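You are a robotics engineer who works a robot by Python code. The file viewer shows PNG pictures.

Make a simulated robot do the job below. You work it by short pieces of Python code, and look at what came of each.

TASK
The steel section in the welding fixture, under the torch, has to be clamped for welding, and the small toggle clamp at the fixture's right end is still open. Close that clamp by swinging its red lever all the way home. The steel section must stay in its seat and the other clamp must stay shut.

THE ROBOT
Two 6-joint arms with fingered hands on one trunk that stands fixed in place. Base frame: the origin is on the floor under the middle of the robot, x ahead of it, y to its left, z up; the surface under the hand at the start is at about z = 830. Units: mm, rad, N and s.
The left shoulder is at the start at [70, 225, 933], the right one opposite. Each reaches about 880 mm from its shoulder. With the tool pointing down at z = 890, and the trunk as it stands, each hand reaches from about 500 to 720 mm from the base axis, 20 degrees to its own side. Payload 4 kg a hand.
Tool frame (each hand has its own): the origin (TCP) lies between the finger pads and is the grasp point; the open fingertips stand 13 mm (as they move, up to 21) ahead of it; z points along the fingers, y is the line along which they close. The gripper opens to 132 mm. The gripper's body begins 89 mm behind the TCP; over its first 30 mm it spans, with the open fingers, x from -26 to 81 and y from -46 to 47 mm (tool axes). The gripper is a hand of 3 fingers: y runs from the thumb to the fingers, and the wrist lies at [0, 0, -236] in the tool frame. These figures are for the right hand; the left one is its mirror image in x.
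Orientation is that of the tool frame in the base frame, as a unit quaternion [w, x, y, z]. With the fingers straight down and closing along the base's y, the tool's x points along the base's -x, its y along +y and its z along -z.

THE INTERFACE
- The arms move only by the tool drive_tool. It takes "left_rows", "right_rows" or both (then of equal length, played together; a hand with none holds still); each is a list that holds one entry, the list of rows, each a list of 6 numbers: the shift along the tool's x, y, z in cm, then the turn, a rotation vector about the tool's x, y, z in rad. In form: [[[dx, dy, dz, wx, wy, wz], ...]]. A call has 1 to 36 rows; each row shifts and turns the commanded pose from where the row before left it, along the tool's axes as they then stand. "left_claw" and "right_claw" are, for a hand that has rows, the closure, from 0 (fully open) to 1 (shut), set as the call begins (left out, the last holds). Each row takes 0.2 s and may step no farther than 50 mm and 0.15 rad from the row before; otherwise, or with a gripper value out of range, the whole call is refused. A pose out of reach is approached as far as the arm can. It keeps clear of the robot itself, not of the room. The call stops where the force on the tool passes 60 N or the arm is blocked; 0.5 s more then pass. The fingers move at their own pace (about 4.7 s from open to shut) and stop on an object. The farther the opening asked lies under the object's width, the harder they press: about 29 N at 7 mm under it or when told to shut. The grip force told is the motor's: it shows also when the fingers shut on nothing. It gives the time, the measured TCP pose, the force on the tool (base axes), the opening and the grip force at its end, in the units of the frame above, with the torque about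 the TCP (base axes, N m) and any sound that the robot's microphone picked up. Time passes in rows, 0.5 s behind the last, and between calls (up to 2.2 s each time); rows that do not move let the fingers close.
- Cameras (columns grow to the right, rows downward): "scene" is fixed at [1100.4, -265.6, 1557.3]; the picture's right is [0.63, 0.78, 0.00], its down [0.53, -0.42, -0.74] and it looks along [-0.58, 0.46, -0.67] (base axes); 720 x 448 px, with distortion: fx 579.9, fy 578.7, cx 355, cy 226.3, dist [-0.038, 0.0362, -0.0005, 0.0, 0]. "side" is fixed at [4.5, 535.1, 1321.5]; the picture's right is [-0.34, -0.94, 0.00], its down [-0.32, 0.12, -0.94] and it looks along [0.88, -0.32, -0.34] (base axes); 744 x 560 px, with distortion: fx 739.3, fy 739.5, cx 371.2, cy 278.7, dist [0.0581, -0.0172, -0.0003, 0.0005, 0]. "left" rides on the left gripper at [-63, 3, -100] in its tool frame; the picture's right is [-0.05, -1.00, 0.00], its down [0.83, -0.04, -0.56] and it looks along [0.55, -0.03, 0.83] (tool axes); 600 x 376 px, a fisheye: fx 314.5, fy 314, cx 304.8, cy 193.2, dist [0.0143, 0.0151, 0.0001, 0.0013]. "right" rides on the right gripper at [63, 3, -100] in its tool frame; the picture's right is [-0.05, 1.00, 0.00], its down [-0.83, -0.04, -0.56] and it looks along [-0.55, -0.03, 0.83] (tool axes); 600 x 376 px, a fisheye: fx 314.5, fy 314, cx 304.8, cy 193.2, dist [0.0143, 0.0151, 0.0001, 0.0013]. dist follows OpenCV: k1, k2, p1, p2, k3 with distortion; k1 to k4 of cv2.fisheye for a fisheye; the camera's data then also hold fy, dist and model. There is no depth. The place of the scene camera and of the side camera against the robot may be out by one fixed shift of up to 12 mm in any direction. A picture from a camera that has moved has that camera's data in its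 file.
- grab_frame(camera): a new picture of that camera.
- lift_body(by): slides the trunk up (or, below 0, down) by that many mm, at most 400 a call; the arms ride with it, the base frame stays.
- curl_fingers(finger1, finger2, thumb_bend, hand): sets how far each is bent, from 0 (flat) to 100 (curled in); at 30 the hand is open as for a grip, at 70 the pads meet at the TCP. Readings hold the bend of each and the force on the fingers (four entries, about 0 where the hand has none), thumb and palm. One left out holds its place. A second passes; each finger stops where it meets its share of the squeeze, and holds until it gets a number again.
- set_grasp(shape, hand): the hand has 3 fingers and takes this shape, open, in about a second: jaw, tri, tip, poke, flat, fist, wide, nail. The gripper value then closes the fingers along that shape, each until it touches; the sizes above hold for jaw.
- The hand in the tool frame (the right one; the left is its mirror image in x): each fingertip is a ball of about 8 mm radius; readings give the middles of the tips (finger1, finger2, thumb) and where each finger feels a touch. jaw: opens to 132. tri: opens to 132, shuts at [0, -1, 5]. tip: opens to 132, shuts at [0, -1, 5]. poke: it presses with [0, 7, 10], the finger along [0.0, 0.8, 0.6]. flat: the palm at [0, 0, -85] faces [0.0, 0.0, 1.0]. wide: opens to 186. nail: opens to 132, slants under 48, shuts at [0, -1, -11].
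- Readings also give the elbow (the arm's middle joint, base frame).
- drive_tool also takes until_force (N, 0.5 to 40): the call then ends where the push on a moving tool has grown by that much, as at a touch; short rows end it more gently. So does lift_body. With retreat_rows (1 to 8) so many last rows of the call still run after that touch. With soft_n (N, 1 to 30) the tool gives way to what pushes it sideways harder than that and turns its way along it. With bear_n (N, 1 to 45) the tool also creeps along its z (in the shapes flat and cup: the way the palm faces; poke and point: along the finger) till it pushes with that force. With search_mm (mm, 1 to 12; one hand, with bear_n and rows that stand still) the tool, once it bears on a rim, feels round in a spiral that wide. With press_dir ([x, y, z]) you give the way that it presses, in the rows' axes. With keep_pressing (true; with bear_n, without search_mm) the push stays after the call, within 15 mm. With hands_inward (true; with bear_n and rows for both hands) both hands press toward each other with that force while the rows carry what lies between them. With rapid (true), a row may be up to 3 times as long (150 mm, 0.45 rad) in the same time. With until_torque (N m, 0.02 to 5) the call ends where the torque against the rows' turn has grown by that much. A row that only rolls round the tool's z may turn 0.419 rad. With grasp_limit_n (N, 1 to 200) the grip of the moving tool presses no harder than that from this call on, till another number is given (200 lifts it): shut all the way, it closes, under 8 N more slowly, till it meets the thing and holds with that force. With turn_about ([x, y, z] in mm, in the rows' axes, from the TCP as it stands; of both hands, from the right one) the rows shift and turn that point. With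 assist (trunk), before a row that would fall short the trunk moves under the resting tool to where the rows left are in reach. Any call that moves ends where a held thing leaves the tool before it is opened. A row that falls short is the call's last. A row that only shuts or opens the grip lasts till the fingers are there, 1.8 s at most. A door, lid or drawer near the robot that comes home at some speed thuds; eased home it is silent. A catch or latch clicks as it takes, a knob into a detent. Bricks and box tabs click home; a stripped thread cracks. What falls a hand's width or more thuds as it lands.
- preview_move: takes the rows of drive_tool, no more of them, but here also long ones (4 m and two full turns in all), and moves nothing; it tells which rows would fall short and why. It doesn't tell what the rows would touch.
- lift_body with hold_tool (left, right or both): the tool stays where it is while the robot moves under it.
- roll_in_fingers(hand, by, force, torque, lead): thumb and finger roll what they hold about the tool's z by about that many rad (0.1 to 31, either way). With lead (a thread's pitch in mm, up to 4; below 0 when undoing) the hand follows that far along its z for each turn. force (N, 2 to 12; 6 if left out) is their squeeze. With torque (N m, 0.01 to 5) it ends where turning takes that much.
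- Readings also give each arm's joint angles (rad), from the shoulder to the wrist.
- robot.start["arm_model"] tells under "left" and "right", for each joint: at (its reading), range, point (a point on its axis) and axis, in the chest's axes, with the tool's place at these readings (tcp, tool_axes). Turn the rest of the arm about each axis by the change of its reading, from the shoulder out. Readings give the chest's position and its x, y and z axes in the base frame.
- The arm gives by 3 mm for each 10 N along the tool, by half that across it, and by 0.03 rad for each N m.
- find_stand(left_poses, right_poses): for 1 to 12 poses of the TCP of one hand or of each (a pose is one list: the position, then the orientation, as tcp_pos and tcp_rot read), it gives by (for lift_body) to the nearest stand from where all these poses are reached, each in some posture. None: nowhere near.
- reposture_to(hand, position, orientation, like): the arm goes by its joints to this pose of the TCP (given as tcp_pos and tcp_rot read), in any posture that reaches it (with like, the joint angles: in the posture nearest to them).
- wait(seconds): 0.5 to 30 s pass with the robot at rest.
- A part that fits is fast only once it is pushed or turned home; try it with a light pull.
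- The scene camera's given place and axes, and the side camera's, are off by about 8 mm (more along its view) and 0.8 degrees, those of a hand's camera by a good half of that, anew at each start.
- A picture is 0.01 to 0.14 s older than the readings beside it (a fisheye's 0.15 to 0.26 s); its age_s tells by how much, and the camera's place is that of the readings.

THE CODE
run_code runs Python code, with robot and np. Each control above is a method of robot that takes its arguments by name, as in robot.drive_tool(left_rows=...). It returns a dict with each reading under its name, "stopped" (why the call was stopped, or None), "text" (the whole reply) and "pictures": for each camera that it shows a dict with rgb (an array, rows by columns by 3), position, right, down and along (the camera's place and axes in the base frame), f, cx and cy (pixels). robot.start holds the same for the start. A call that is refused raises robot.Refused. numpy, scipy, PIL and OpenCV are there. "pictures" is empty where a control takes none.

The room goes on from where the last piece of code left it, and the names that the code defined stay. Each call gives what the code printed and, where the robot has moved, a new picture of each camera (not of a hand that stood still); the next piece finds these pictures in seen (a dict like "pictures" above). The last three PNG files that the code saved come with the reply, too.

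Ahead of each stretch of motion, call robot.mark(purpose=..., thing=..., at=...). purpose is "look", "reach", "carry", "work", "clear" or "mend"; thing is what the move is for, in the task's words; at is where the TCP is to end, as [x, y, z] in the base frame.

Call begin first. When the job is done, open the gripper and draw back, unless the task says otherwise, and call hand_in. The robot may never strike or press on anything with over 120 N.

Request:
begin()

```text
The code runs in /workdir/runs/start0.
clock: 0.0
left_tcp_pos: [549.7, 225.0, 1109.9]
left_tcp_rot: [0.0, 0.0, 1.0, 0.0]
left_contact_force: [0.2, 0.1, -0.5]
left_moment: [-0.02, -0.02, 0.0]
left_grip_width: 132.1
left_gripper_force: 0.1
left_shape: jaw
left_bend: [30.0, 30.0, 30.0]
left_finger forces: [0.1, 0.0, 0.0, 0.0, 0.0, 0.0]
left_fingertips: [[-12.1, 74.2, 4.9], [12.7, 74.2, 5.2], [0.0, -74.6, 3.9]]
left_joint angles: [2.669, 0.0, 0.0, 0.698, 0.0, -1.955, 1.571]
left_elbow: [242.5, 223.2, 1203.2]
right_tcp_pos: [666.0, -226.0, 942.3]
right_tcp_rot: [-0.002, 0.001, 1.0, 0.0]
right_contact_force: [0.1, -0.3, 0.5]
right_moment: [0.05, -0.01, -0.02]
right_grip_width: 131.8
right_gripper_force: 0.1
right_shape: jaw
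right_bend: [30.0, 30.0, 30.0]
right_finger forces: [0.1, 0.0, 0.0, 0.1, 0.0, 0.0]
right_fingertips: [[12.0, 73.7, 4.7], [-12.3, 73.6, 5.4], [-0.2, -75.7, 3.2]]
right_joint angles: [2.297, 0.0, 0.0, 0.611, 0.0, -1.67, -1.571]
right_elbow: [331.0, -224.2, 1124.8]
trunk travel left (down, up): [-466.0, 374.0]
chest position: [19.5, -0.2, 932.3]
chest axes: [[0.9998, 0.0, -0.0192], [0.0, 1.0, 0.0], [0.0192, 0.0, 0.9998]]
at 0 s; pictures: scene, right, left, side
```

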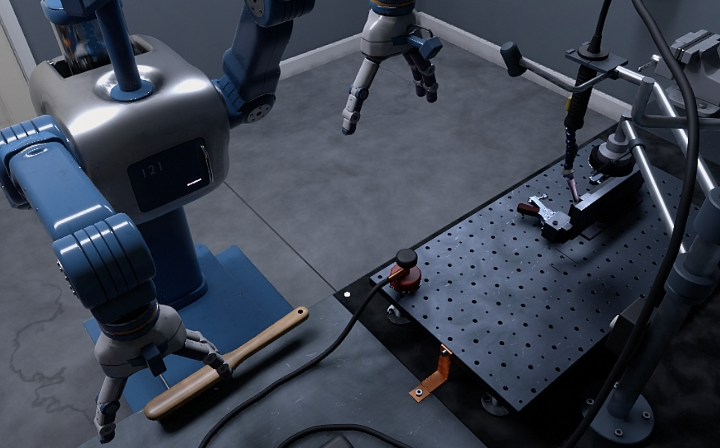

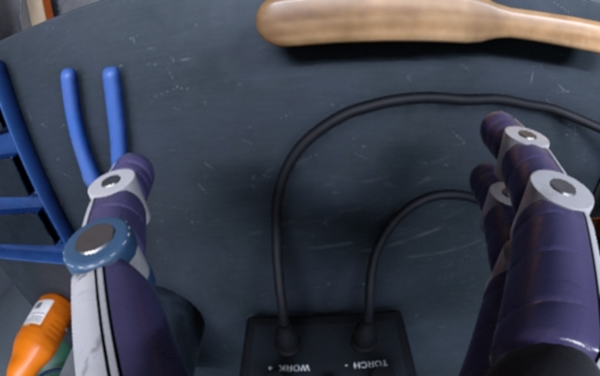

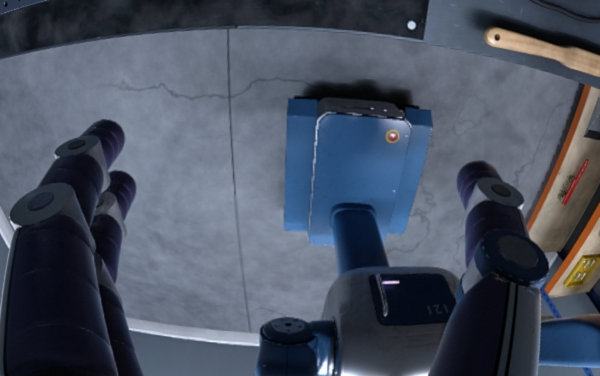

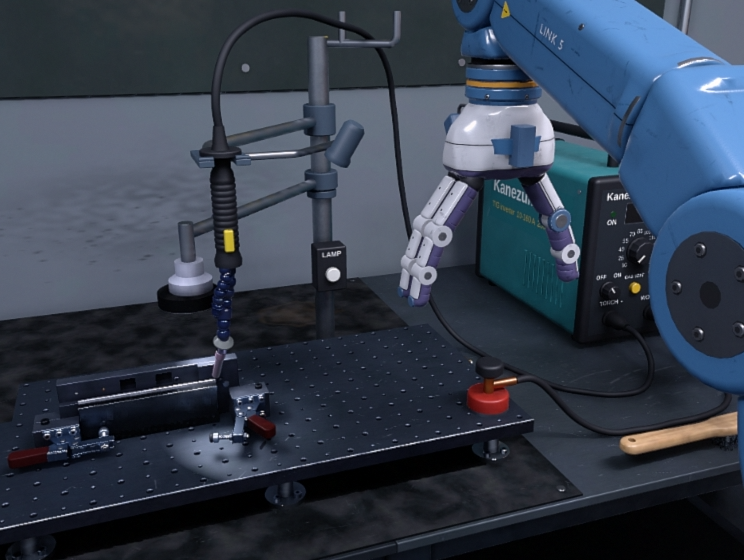

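```python
from PIL import Image
import cv2
print(robot.start.keys())
P=robot.start['pictures']
for k,v in P.items():
    print(k,{a:(b if a!='rgb' else b.shape) for a,b in v.items()})
def crop(p,box,s,name,gamma=1.0):
    a=p['rgb'] if isinstance(p,dict) else p
    a=(255*(np.clip(a,0,255)/255.)**gamma).astype(np.uint8)
    im=Image.fromarray(a).crop(box)
    im=im.resize((im.width*s,im.height*s),Image.BICUBIC); im.save(name)
crop(P['scene'],(490,140,660,270),6,'a.png',0.7)
crop(P['side'],(170,340,310,480),7,'b.png',0.7)
crop(P['side'],(0,340,160,480),7,'c.png',0.7)
print(robot.start['arm_model'])
```

```text
dict_keys(['stopped', 'text', 'clock', 'left_tcp_pos', 'left_tcp_rot', 'left_contact_force', 'left_moment', 'left_grip_width', 'left_gripper_force', 'left_shape', 'left_bend', 'left_finger forces', 'left_fingertips', 'left_joint angles', 'left_elbow', 'right_tcp_pos', 'right_tcp_rot', 'right_contact_force', 'right_moment', 'right_grip_width', 'right_gripper_force', 'right_shape', 'right_bend', 'right_finger forces', 'right_fingertips', 'right_joint angles', 'right_elbow', 'trunk travel left (down, up)', 'chest position', 'chest axes', 'pictures', 'arm_model'])
scene {'position': array([1100.4, -265.6, 1557.3]), 'right': array([0.6258, 0.78  , 0.    ]), 'down': array([ 0.5257, -0.4218, -0.7387]), 'along': array([-0.5762,  0.4623, -0.674 ]), 'f': 579.9, 'cx': 355.0, 'cy': 226.3, 'fy': 578.7, 'dist': array([-0.038 ,  0.0362, -0.0005,  0.    ,  0.    ]), 'model': 'radial', 'age_s': 0.021, 'rgb': (448, 720, 3)}
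right {'position': array([ 602.8, -221.5, 1042.3]), 'right': array([ 0.0509,  0.9987, -0.0012]), 'down': array([ 0.8332, -0.0419,  0.5514]), 'along': array([ 0.5507, -0.0291, -0.8342]), 'f': 314.5, 'cx': 304.8, 'cy': 193.2, 'fy': 314.0, 'dist': array([0.0143, 0.0151, 0.0001, 0.0013]), 'model': 'fisheye', 'age_s': 0.235, 'rgb': (376, 600, 3)}
left {'position': array([ 612.8,  227.5, 1211.7]), 'right': array([ 0.0536, -0.9985, -0.0018]), 'down': array([-0.83  , -0.0456,  0.5559]), 'along': array([-0.5551, -0.0283, -0.8313]), 'f': 314.5, 'cx': 304.8, 'cy': 193.2, 'fy': 314.0, 'dist': array([0.0143, 0.0151, 0.0001, 0.0013]), 'model': 'fisheye', 'age_s': 0.243, 'rgb': (376, 600, 3)}
side {'position': array([   4.5,  535.1, 1321.5]), 'right': array([-0.3402, -0.9403,  0.    ]), 'down': array([-0.3181,  0.1151, -0.9411]), 'along': array([ 0.8849, -0.3202, -0.3382]), 'f': 739.3, 'cx': 371.2, 'cy': 278.7, 'fy': 739.5, 'dist': array([ 0.0581, -0.0172, -0.0003,  0.0005,  0.    ]), 'model': 'radial', 'age_s': 0.03, 'rgb': (560, 744, 3)}
{'left': {'at': [2.66931, 0.00017, 0.0, 0.69761, 0.0, -1.95477, 1.5708], 'range': [[-1.15192, 2.96706], [-0.40143, 2.56563], [0.0, 0.0], [0.03491, 2.51327], [-2.86234, 2.86234], [-2.00713, 2.00713], [-3.00197, 3.00197]], 'point': [[52.1, 155.0, 1.4], [52.1, 225.0, 1.4], [94.4, 225.0, 88.4], [220.2, 225.0, 278.3], [300.8, 225.0, 347.1], [497.8, 225.1, 435.2], [499.8, 225.1, 380.2]], 'axis': [[0.0, -1.0, 0.0], [-0.8991, 0.0, 0.4377], [0.0, 0.0, 0.0], [0.0, 1.0, -0.0001], [-0.913, -0.0001, -0.4079], [0.0001, -1.0, 0.0], [-0.0362, 0.0, 0.9993]], 'slides': [False, False, False, False, False, False, False], 'tcp': [506.4, 225.1, 199.0], 'tool_axes': [[-0.9993, -0.0001, -0.0362], [-0.0001, 1.0, 0.0], [0.0362, 0.0, -0.9993]]}, 'right': {'at': [2.29685, 0.0,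 0.0, 0.61139, 0.0, -1.66976, -1.5708], 'range': [[-1.15192, 2.96706], [-0.40143, 2.56563], [0.0, 0.0], [0.03491, 2.51327], [-2.86234, 2.86234], [-2.00713, 2.00713], [-3.00197, 3.00197]], 'point': [[52.1, -155.0, 1.4], [52.1, -225.0, 1.4], [123.2, -225.0, 67.0], [309.5, -225.0, 198.1], [406.2, -225.0, 241.4], [620.1, -225.0, 270.2], [622.0, -225.0, 215.2]], 'axis': [[0.0, -1.0, 0.0], [0.6781, 0.0, -0.7349], [0.0, 0.0, 0.0], [0.0, 1.0, 0.0], [0.9911, 0.0, 0.1334], [0.0, -1.0, 0.0], [0.0349, 0.0, -0.9994]], 'slides': [False, False, False, False, False, False, False], 'tcp': [628.3, -225.0, 34.0], 'tool_axes': [[-0.9994, 0.0, -0.0349], [0.0, 1.0, 0.0], [0.0349, 0.0, -0.9994]]}}
at 0 s; pictures: a.png, b.png, c.png
```

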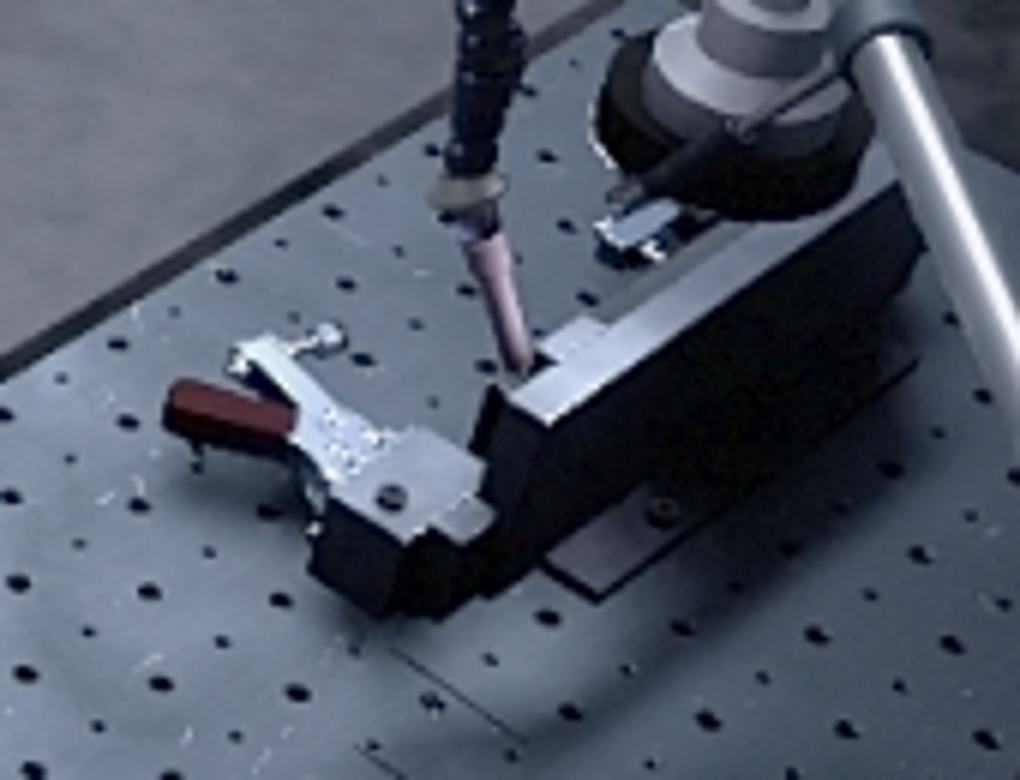

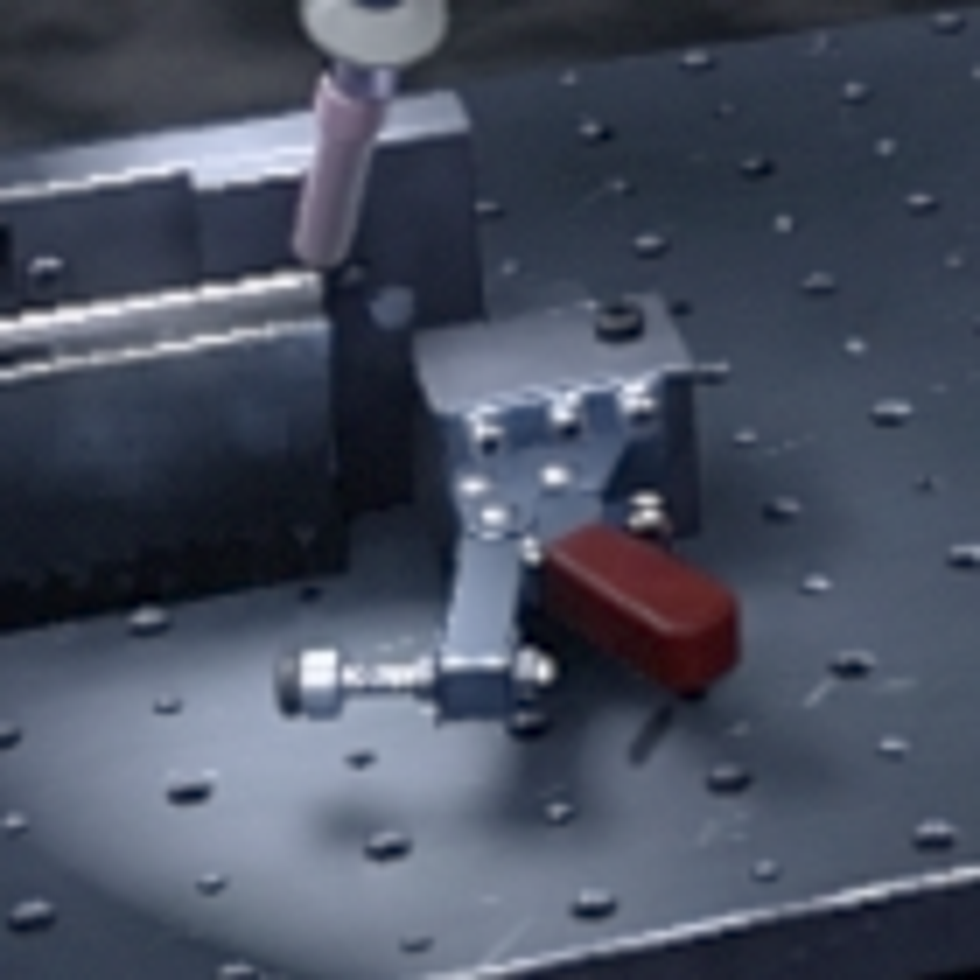

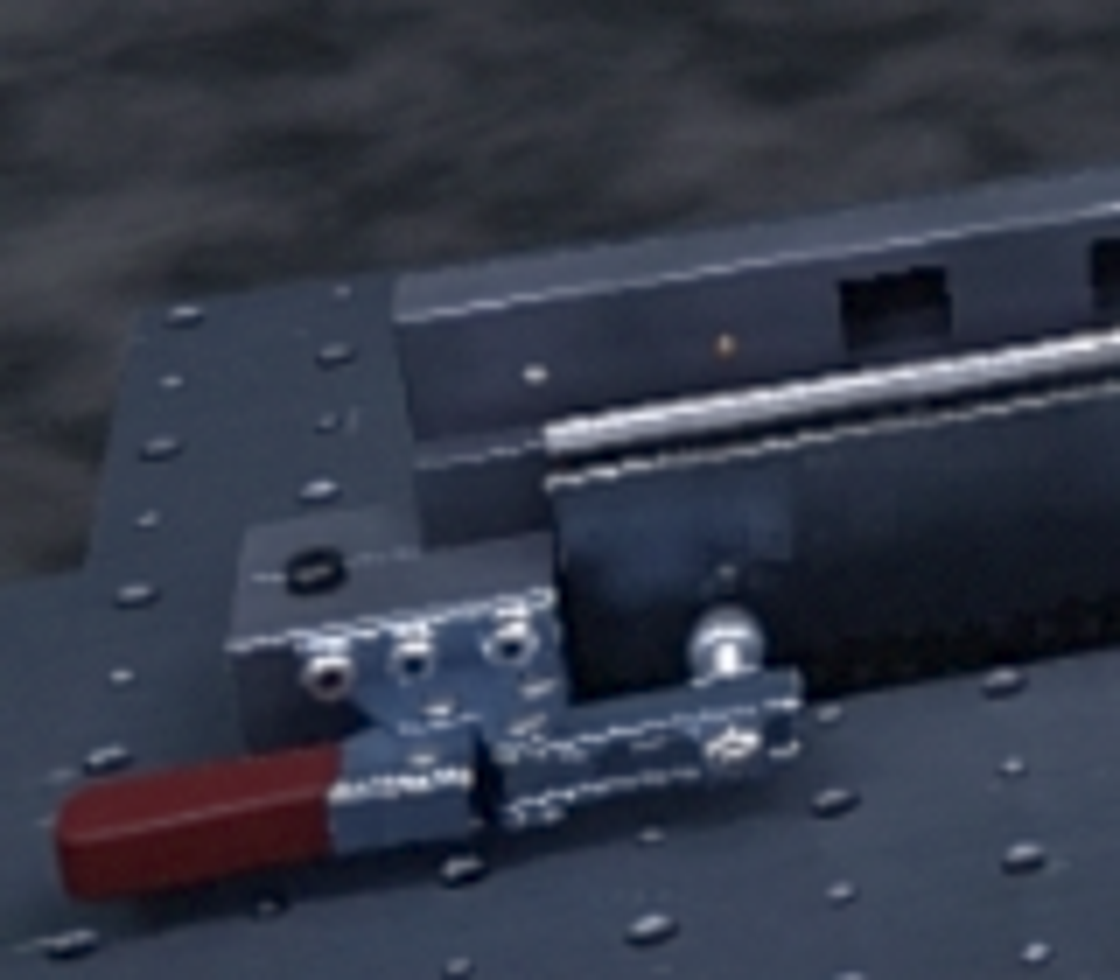

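```python
from scipy.spatial.transform import Rotation as Rot
def avg(cam,n=8):
    fr=[robot.grab_frame(camera=cam)['pictures'][cam] for i in range(n)]
    p=dict(fr[-1]); p['rgb']=np.mean([f['rgb'].astype(float) for f in fr],0); return p
SC=avg('scene',12); SD=avg('side',12)
def KK(p): return np.array([[p['f'],0,p['cx']],[0,p.get('fy',p['f']),p['cy']],[0,0,1.]])
def RR(p): return np.array([p['right'],p['down'],p['along']])
def ray(p,uv):
    a=np.array(uv,float).reshape(1,1,2)
    if p['model']=='fisheye': n=cv2.fisheye.undistortPoints(a,KK(p),np.array(p['dist'],float))[0,0]
    else: n=cv2.undistortPoints(a,KK(p),np.array(p['dist'],float))[0,0]
    d=RR(p).T@np.array([n[0],n[1],1.]); return np.array(p['position'],float),d/np.linalg.norm(d)
def proj(p,X):
    X=np.array(X,float).reshape(-1,3); c=(X-p['position'])@RR(p).T
    if p['model']=='fisheye': u,_=cv2.fisheye.projectPoints(c.reshape(-1,1,3),np.zeros(3),np.zeros(3),KK(p),np.array(p['dist'],float))
    else: u,_=cv2.projectPoints(c,np.zeros(3),np.zeros(3),KK(p),np.array(p['dist'],float))
    return u.reshape(-1,2)
def tri(*obs):
    A=np.zeros((3,3));b=np.zeros(3);rs=[]
    for p,uv in obs:
        o,d=ray(p,uv);M=np.eye(3)-np.outer(d,d);A+=M;b+=M@o;rs.append((o,M))
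    X=np.linalg.solve(A,b)
    return X.round(1),[round(float(np.linalg.norm(M@(X-o))),1) for o,M in rs]
def atz(p,uv,z):
    o,d=ray(p,uv); return (o+d*(z-o[2])/d[2]).round(1)
crop(SC,(505,180,590,255),12,'a.png',0.6)
crop(SD,(200,370,290,460),11,'b.png',0.6)
crop(SD,(0,400,130,480),9,'c.png',0.6)
```

```text
at 0 s; pictures: a.png, b.png, c.png
```

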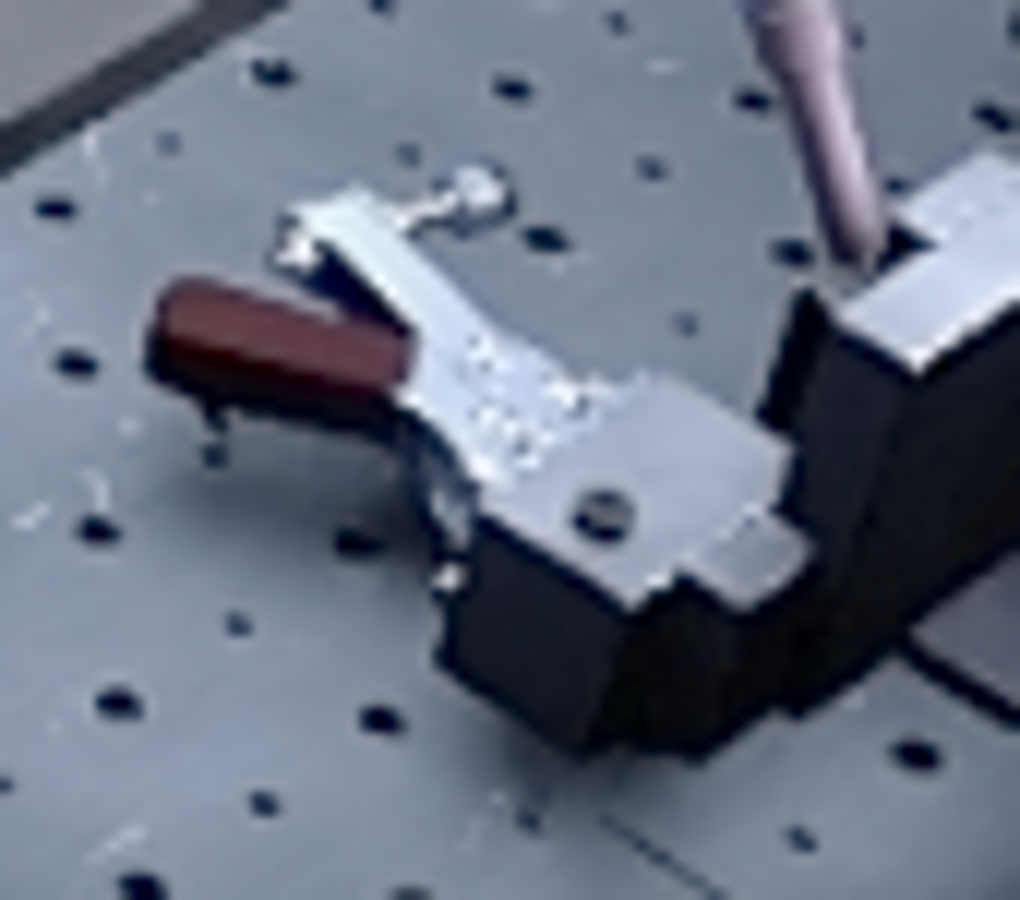

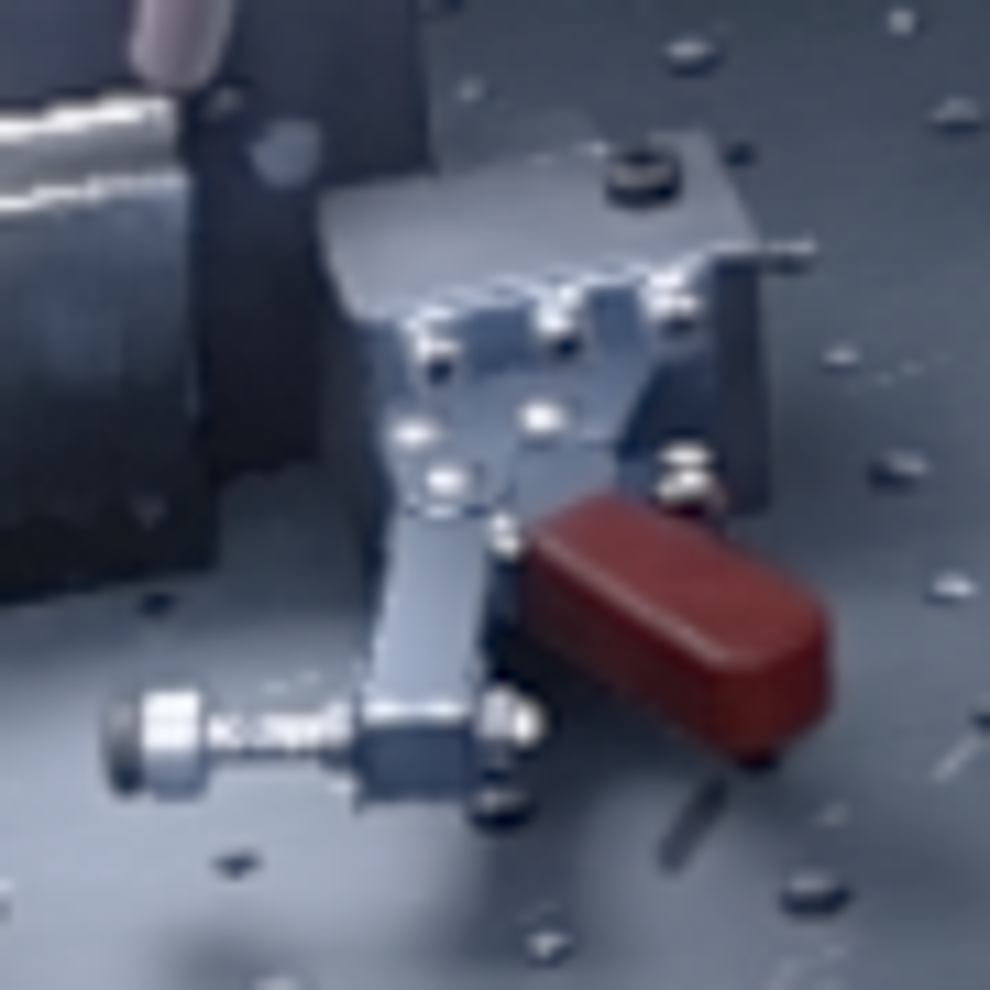

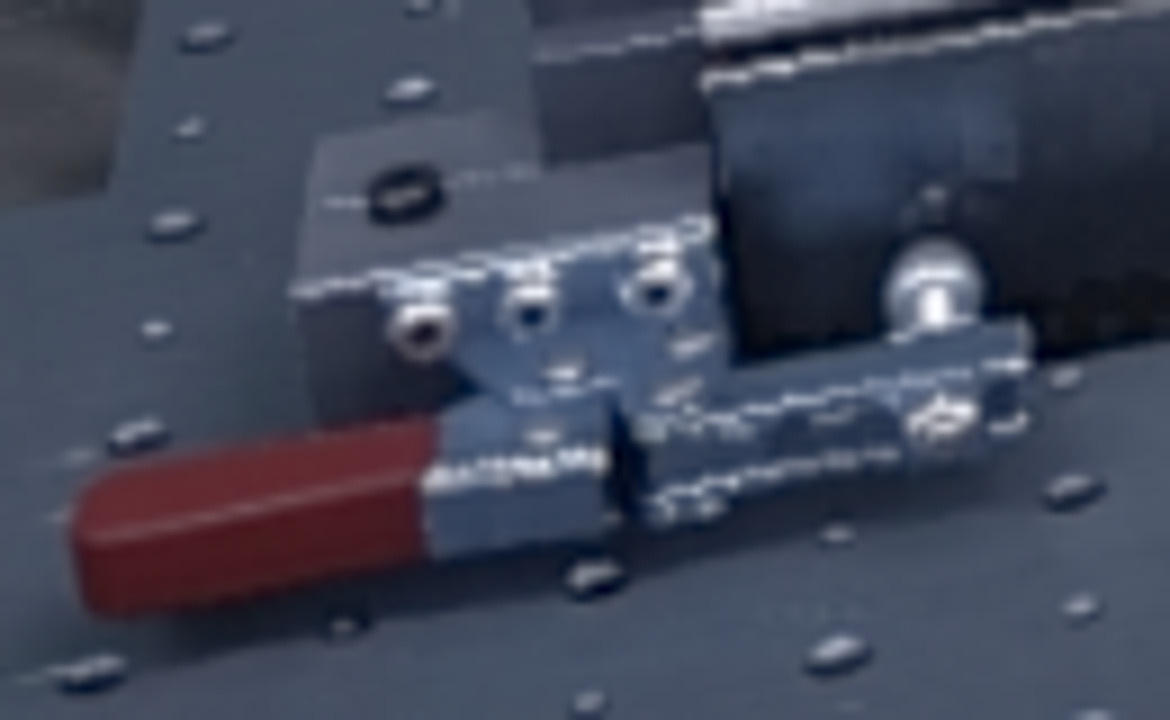

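```python
def sc(X,Y): return (505+X/12-.5,180+Y/12-.5)
def sd(X,Y): return (200+X/11-.5,370+Y/11-.5)
def sd2(X,Y): return (0+X/9-.5,400+Y/9-.5)
pairs={'bolt':(sc(604,513),sd(643,168)),
'lever tip top':(sc(170,305),sd(775,635)),
'lever root top':(sc(405,360),sd(570,518)),
'spindle head':(sc(475,195),sd(172,738)),
'arm end top':(sc(320,205),sd(418,708)),
'nut':(sc(295,250),sd(520,722)),
'blk front right top':(sc(480,510),sd(757,248)),
'blk back right top':(sc(630,610),sd(705,130)),
'blk front left top':(sc(655,375),sd(360,318)),
'blk back left top':(sc(795,450),sd(320,200)),
'blk fr bottom':(sc(437,660),sd(770,510)),
'torch tip':(sc(862,255),sd(175,75))}
for k,(a,b) in pairs.items(): print(k,tri((SC,a),(SD,b)))
def Rq(q): return Rot.from_quat([q[1],q[2],q[3],q[0]]).as_matrix()
def tips(r,h): return np.array(r[h+'_tcp_pos'])+np.array(r[h+'_fingertips'])@Rq(r[h+'_tcp_rot']).T
def over(p,pts,box,s,name,gamma=0.7):
    a=(255*(np.clip(p['rgb'],0,255)/255.)**gamma).astype(np.uint8)
    im=np.array(Image.fromarray(a).crop(box).resize(((box[2]-box[0])*s,(box[3]-box[1])*s),Image.BICUBIC))
    for u,v in proj(p,pts):
        cv2.circle(im,(int((u+.5-box[0])*s),int((v+.5-box[1])*s)),4,(0,255,0),1)
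    Image.fromarray(im).save(name)
T=tips(robot.start,'left');print(T)
over(SC,T,(320,40,460,150),7,'a.png')
over(SD,T,(380,200,600,330),5,'b.png')
over(SC,tips(robot.start,'right'),(80,330,260,448),6,'c.png')
```

```text
bolt (array([758.4, 408.7, 930.3]), [11.2, 11.2])
lever tip top (array([684.7, 411.9, 917.2]), [11.0, 11.0])
lever root top (array([713.8, 426.4, 917.7]), [11.9, 11.9])
spindle head (array([694.8, 468.1, 913.5]), [12.2, 12.2])
arm end top (array([684.3, 445.9, 917.2]), [11.2, 11.2])
nut (array([685.9, 437.4, 913.6]), [12.5, 12.5])
blk front right top (array([745.1, 400.2, 926.3]), [11.5, 11.5])
blk back right top (array([770.7, 399.6, 926.8]), [11.0, 11.0])
blk front left top (array([743.7, 440.6, 927.1]), [11.5, 11.5])
blk back left top (array([766.4, 440.5, 928.9]), [11.5, 11.5])
blk fr bottom (array([744. , 401.2, 897. ]), [12.2, 12.2])
torch tip (array([759.5, 455.4, 950.1]), [12.4, 12.4])
[[ 561.8  299.2 1105. ]
 [ 537.   299.2 1104.7]
 [ 549.7  150.4 1106. ]]
at 0 s; pictures: a.png, b.png, c.png
```

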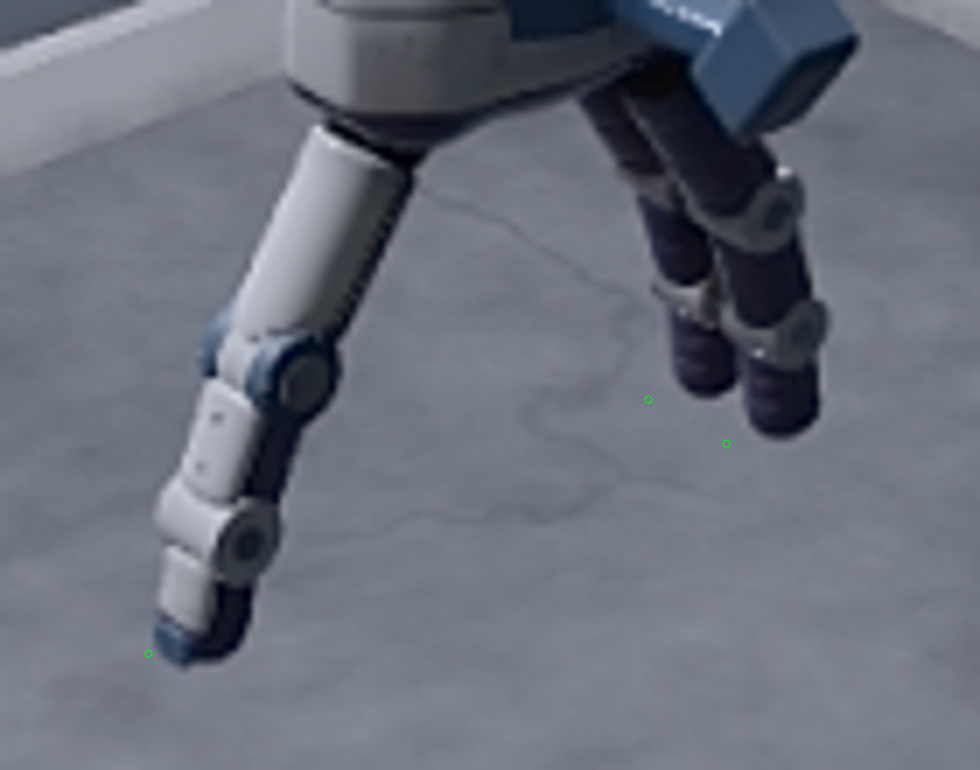

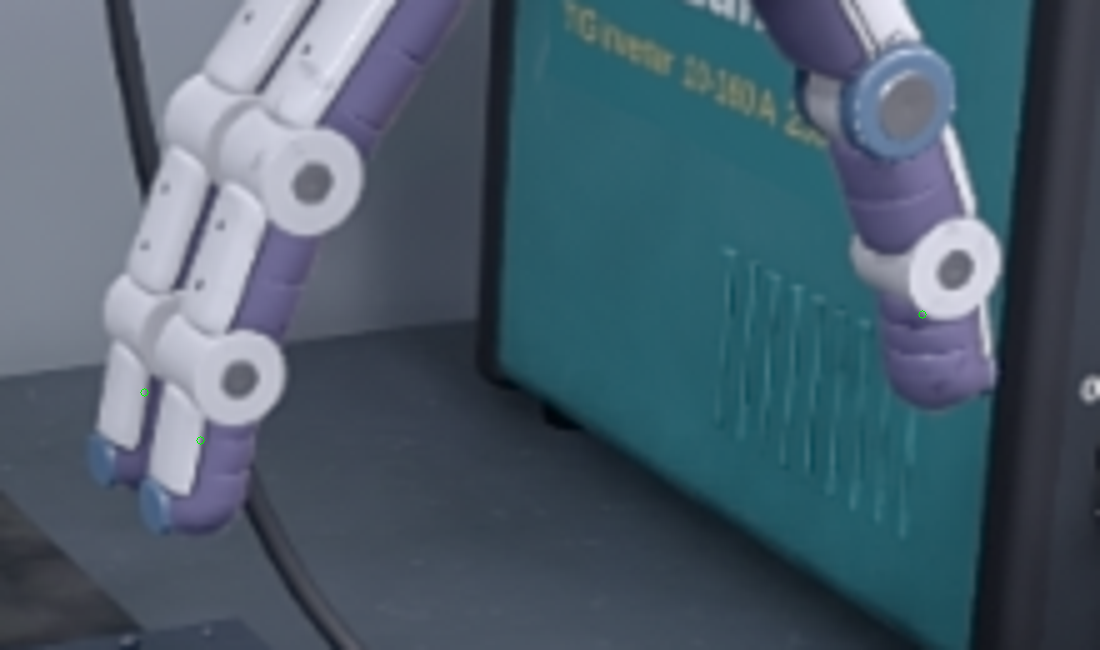

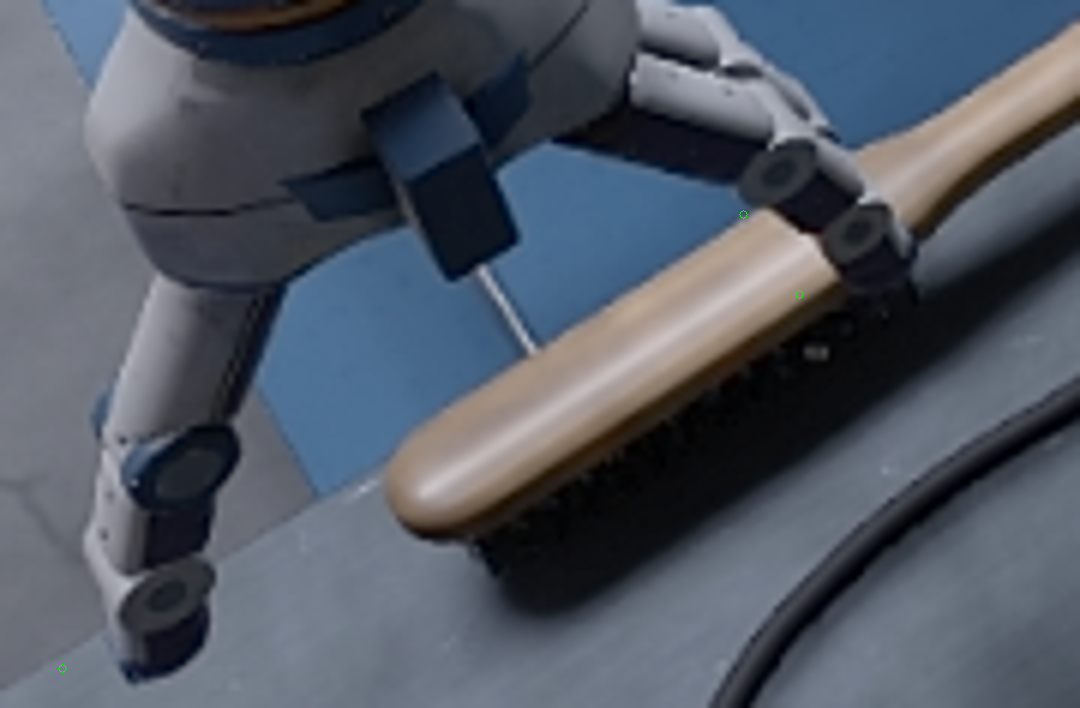

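```python
crop(SC,(270,220,540,448),4,'a.png',0.6)
crop(SD,(400,300,744,540),4,'b.png',0.6)
crop(SC,(470,0,720,260),4,'c.png',0.6)
```

```text
at 0 s; pictures: a.png, b.png, c.png
```

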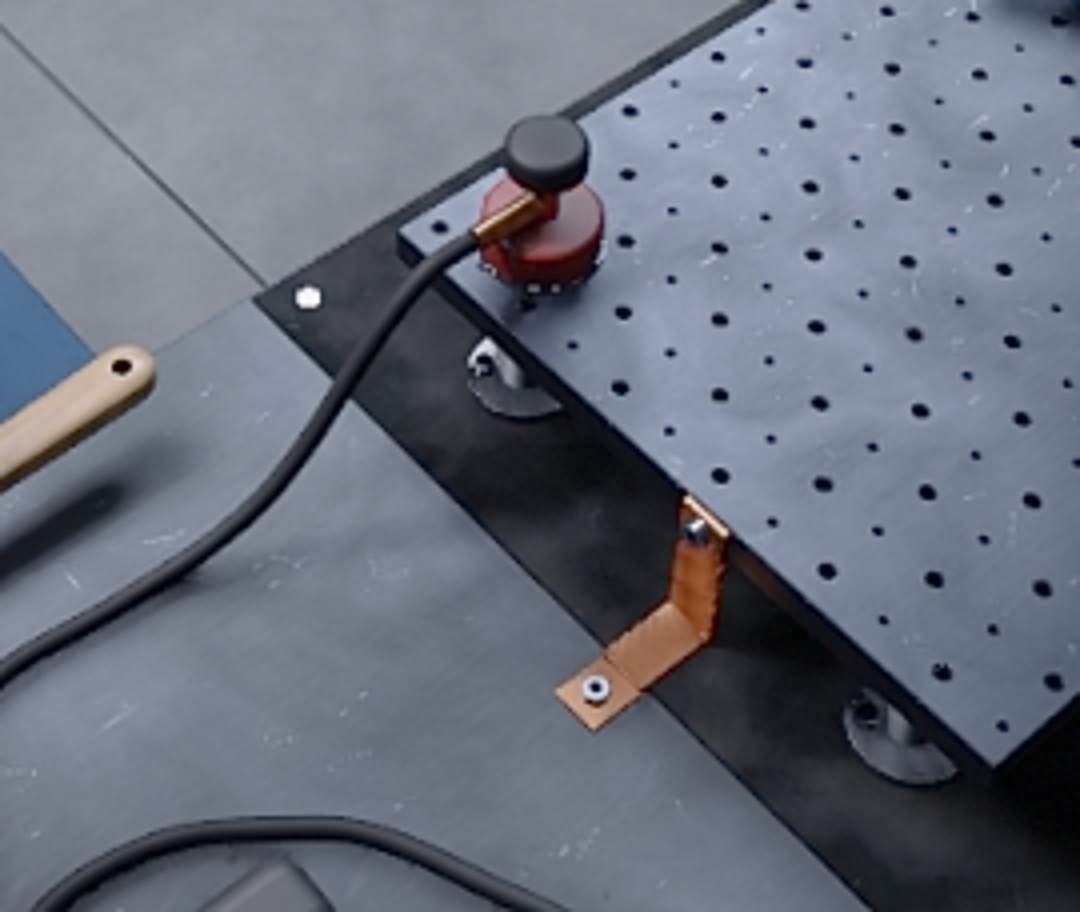

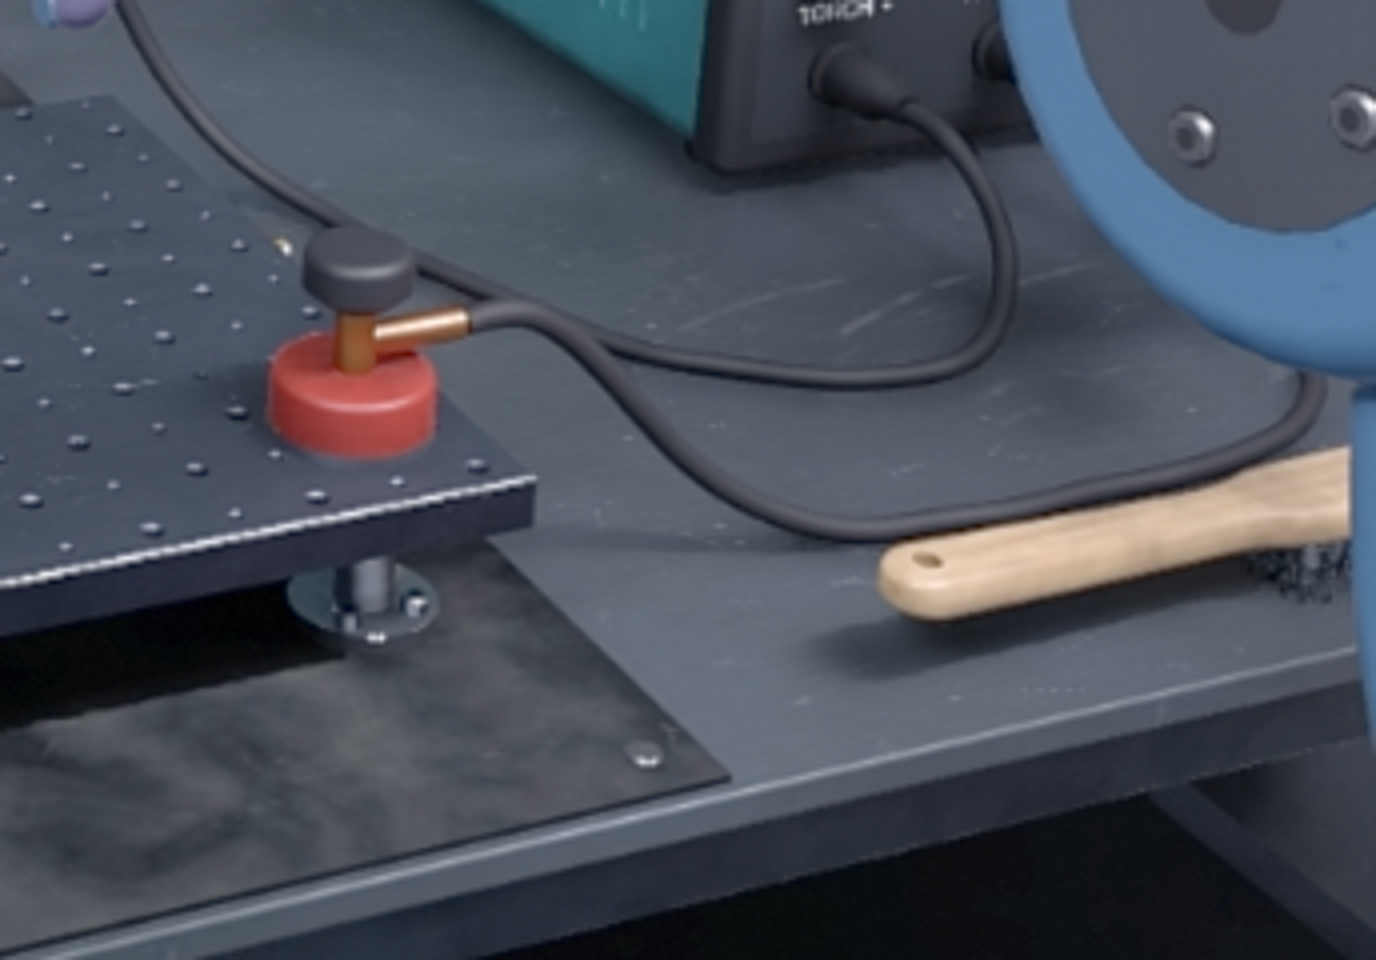

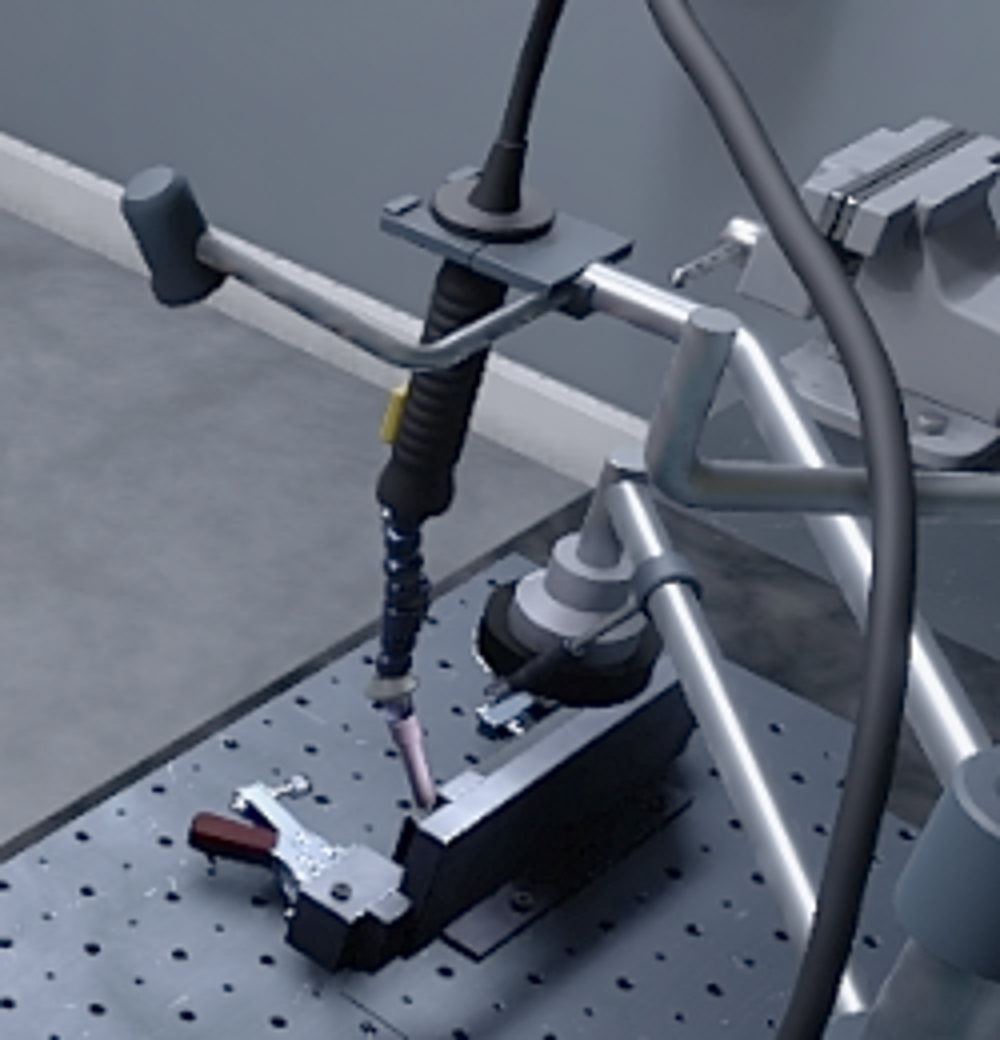

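```python
LF0=avg('left',4)
crop(SD,(130,0,430,400),3,'a.png',0.6)
crop(LF0,(0,0,600,376),2,'b.png',0.7)
crop(SD,(0,320,400,560),3,'c.png',0.6)
```

```text
at 0 s; pictures: a.png, b.png, c.png
```

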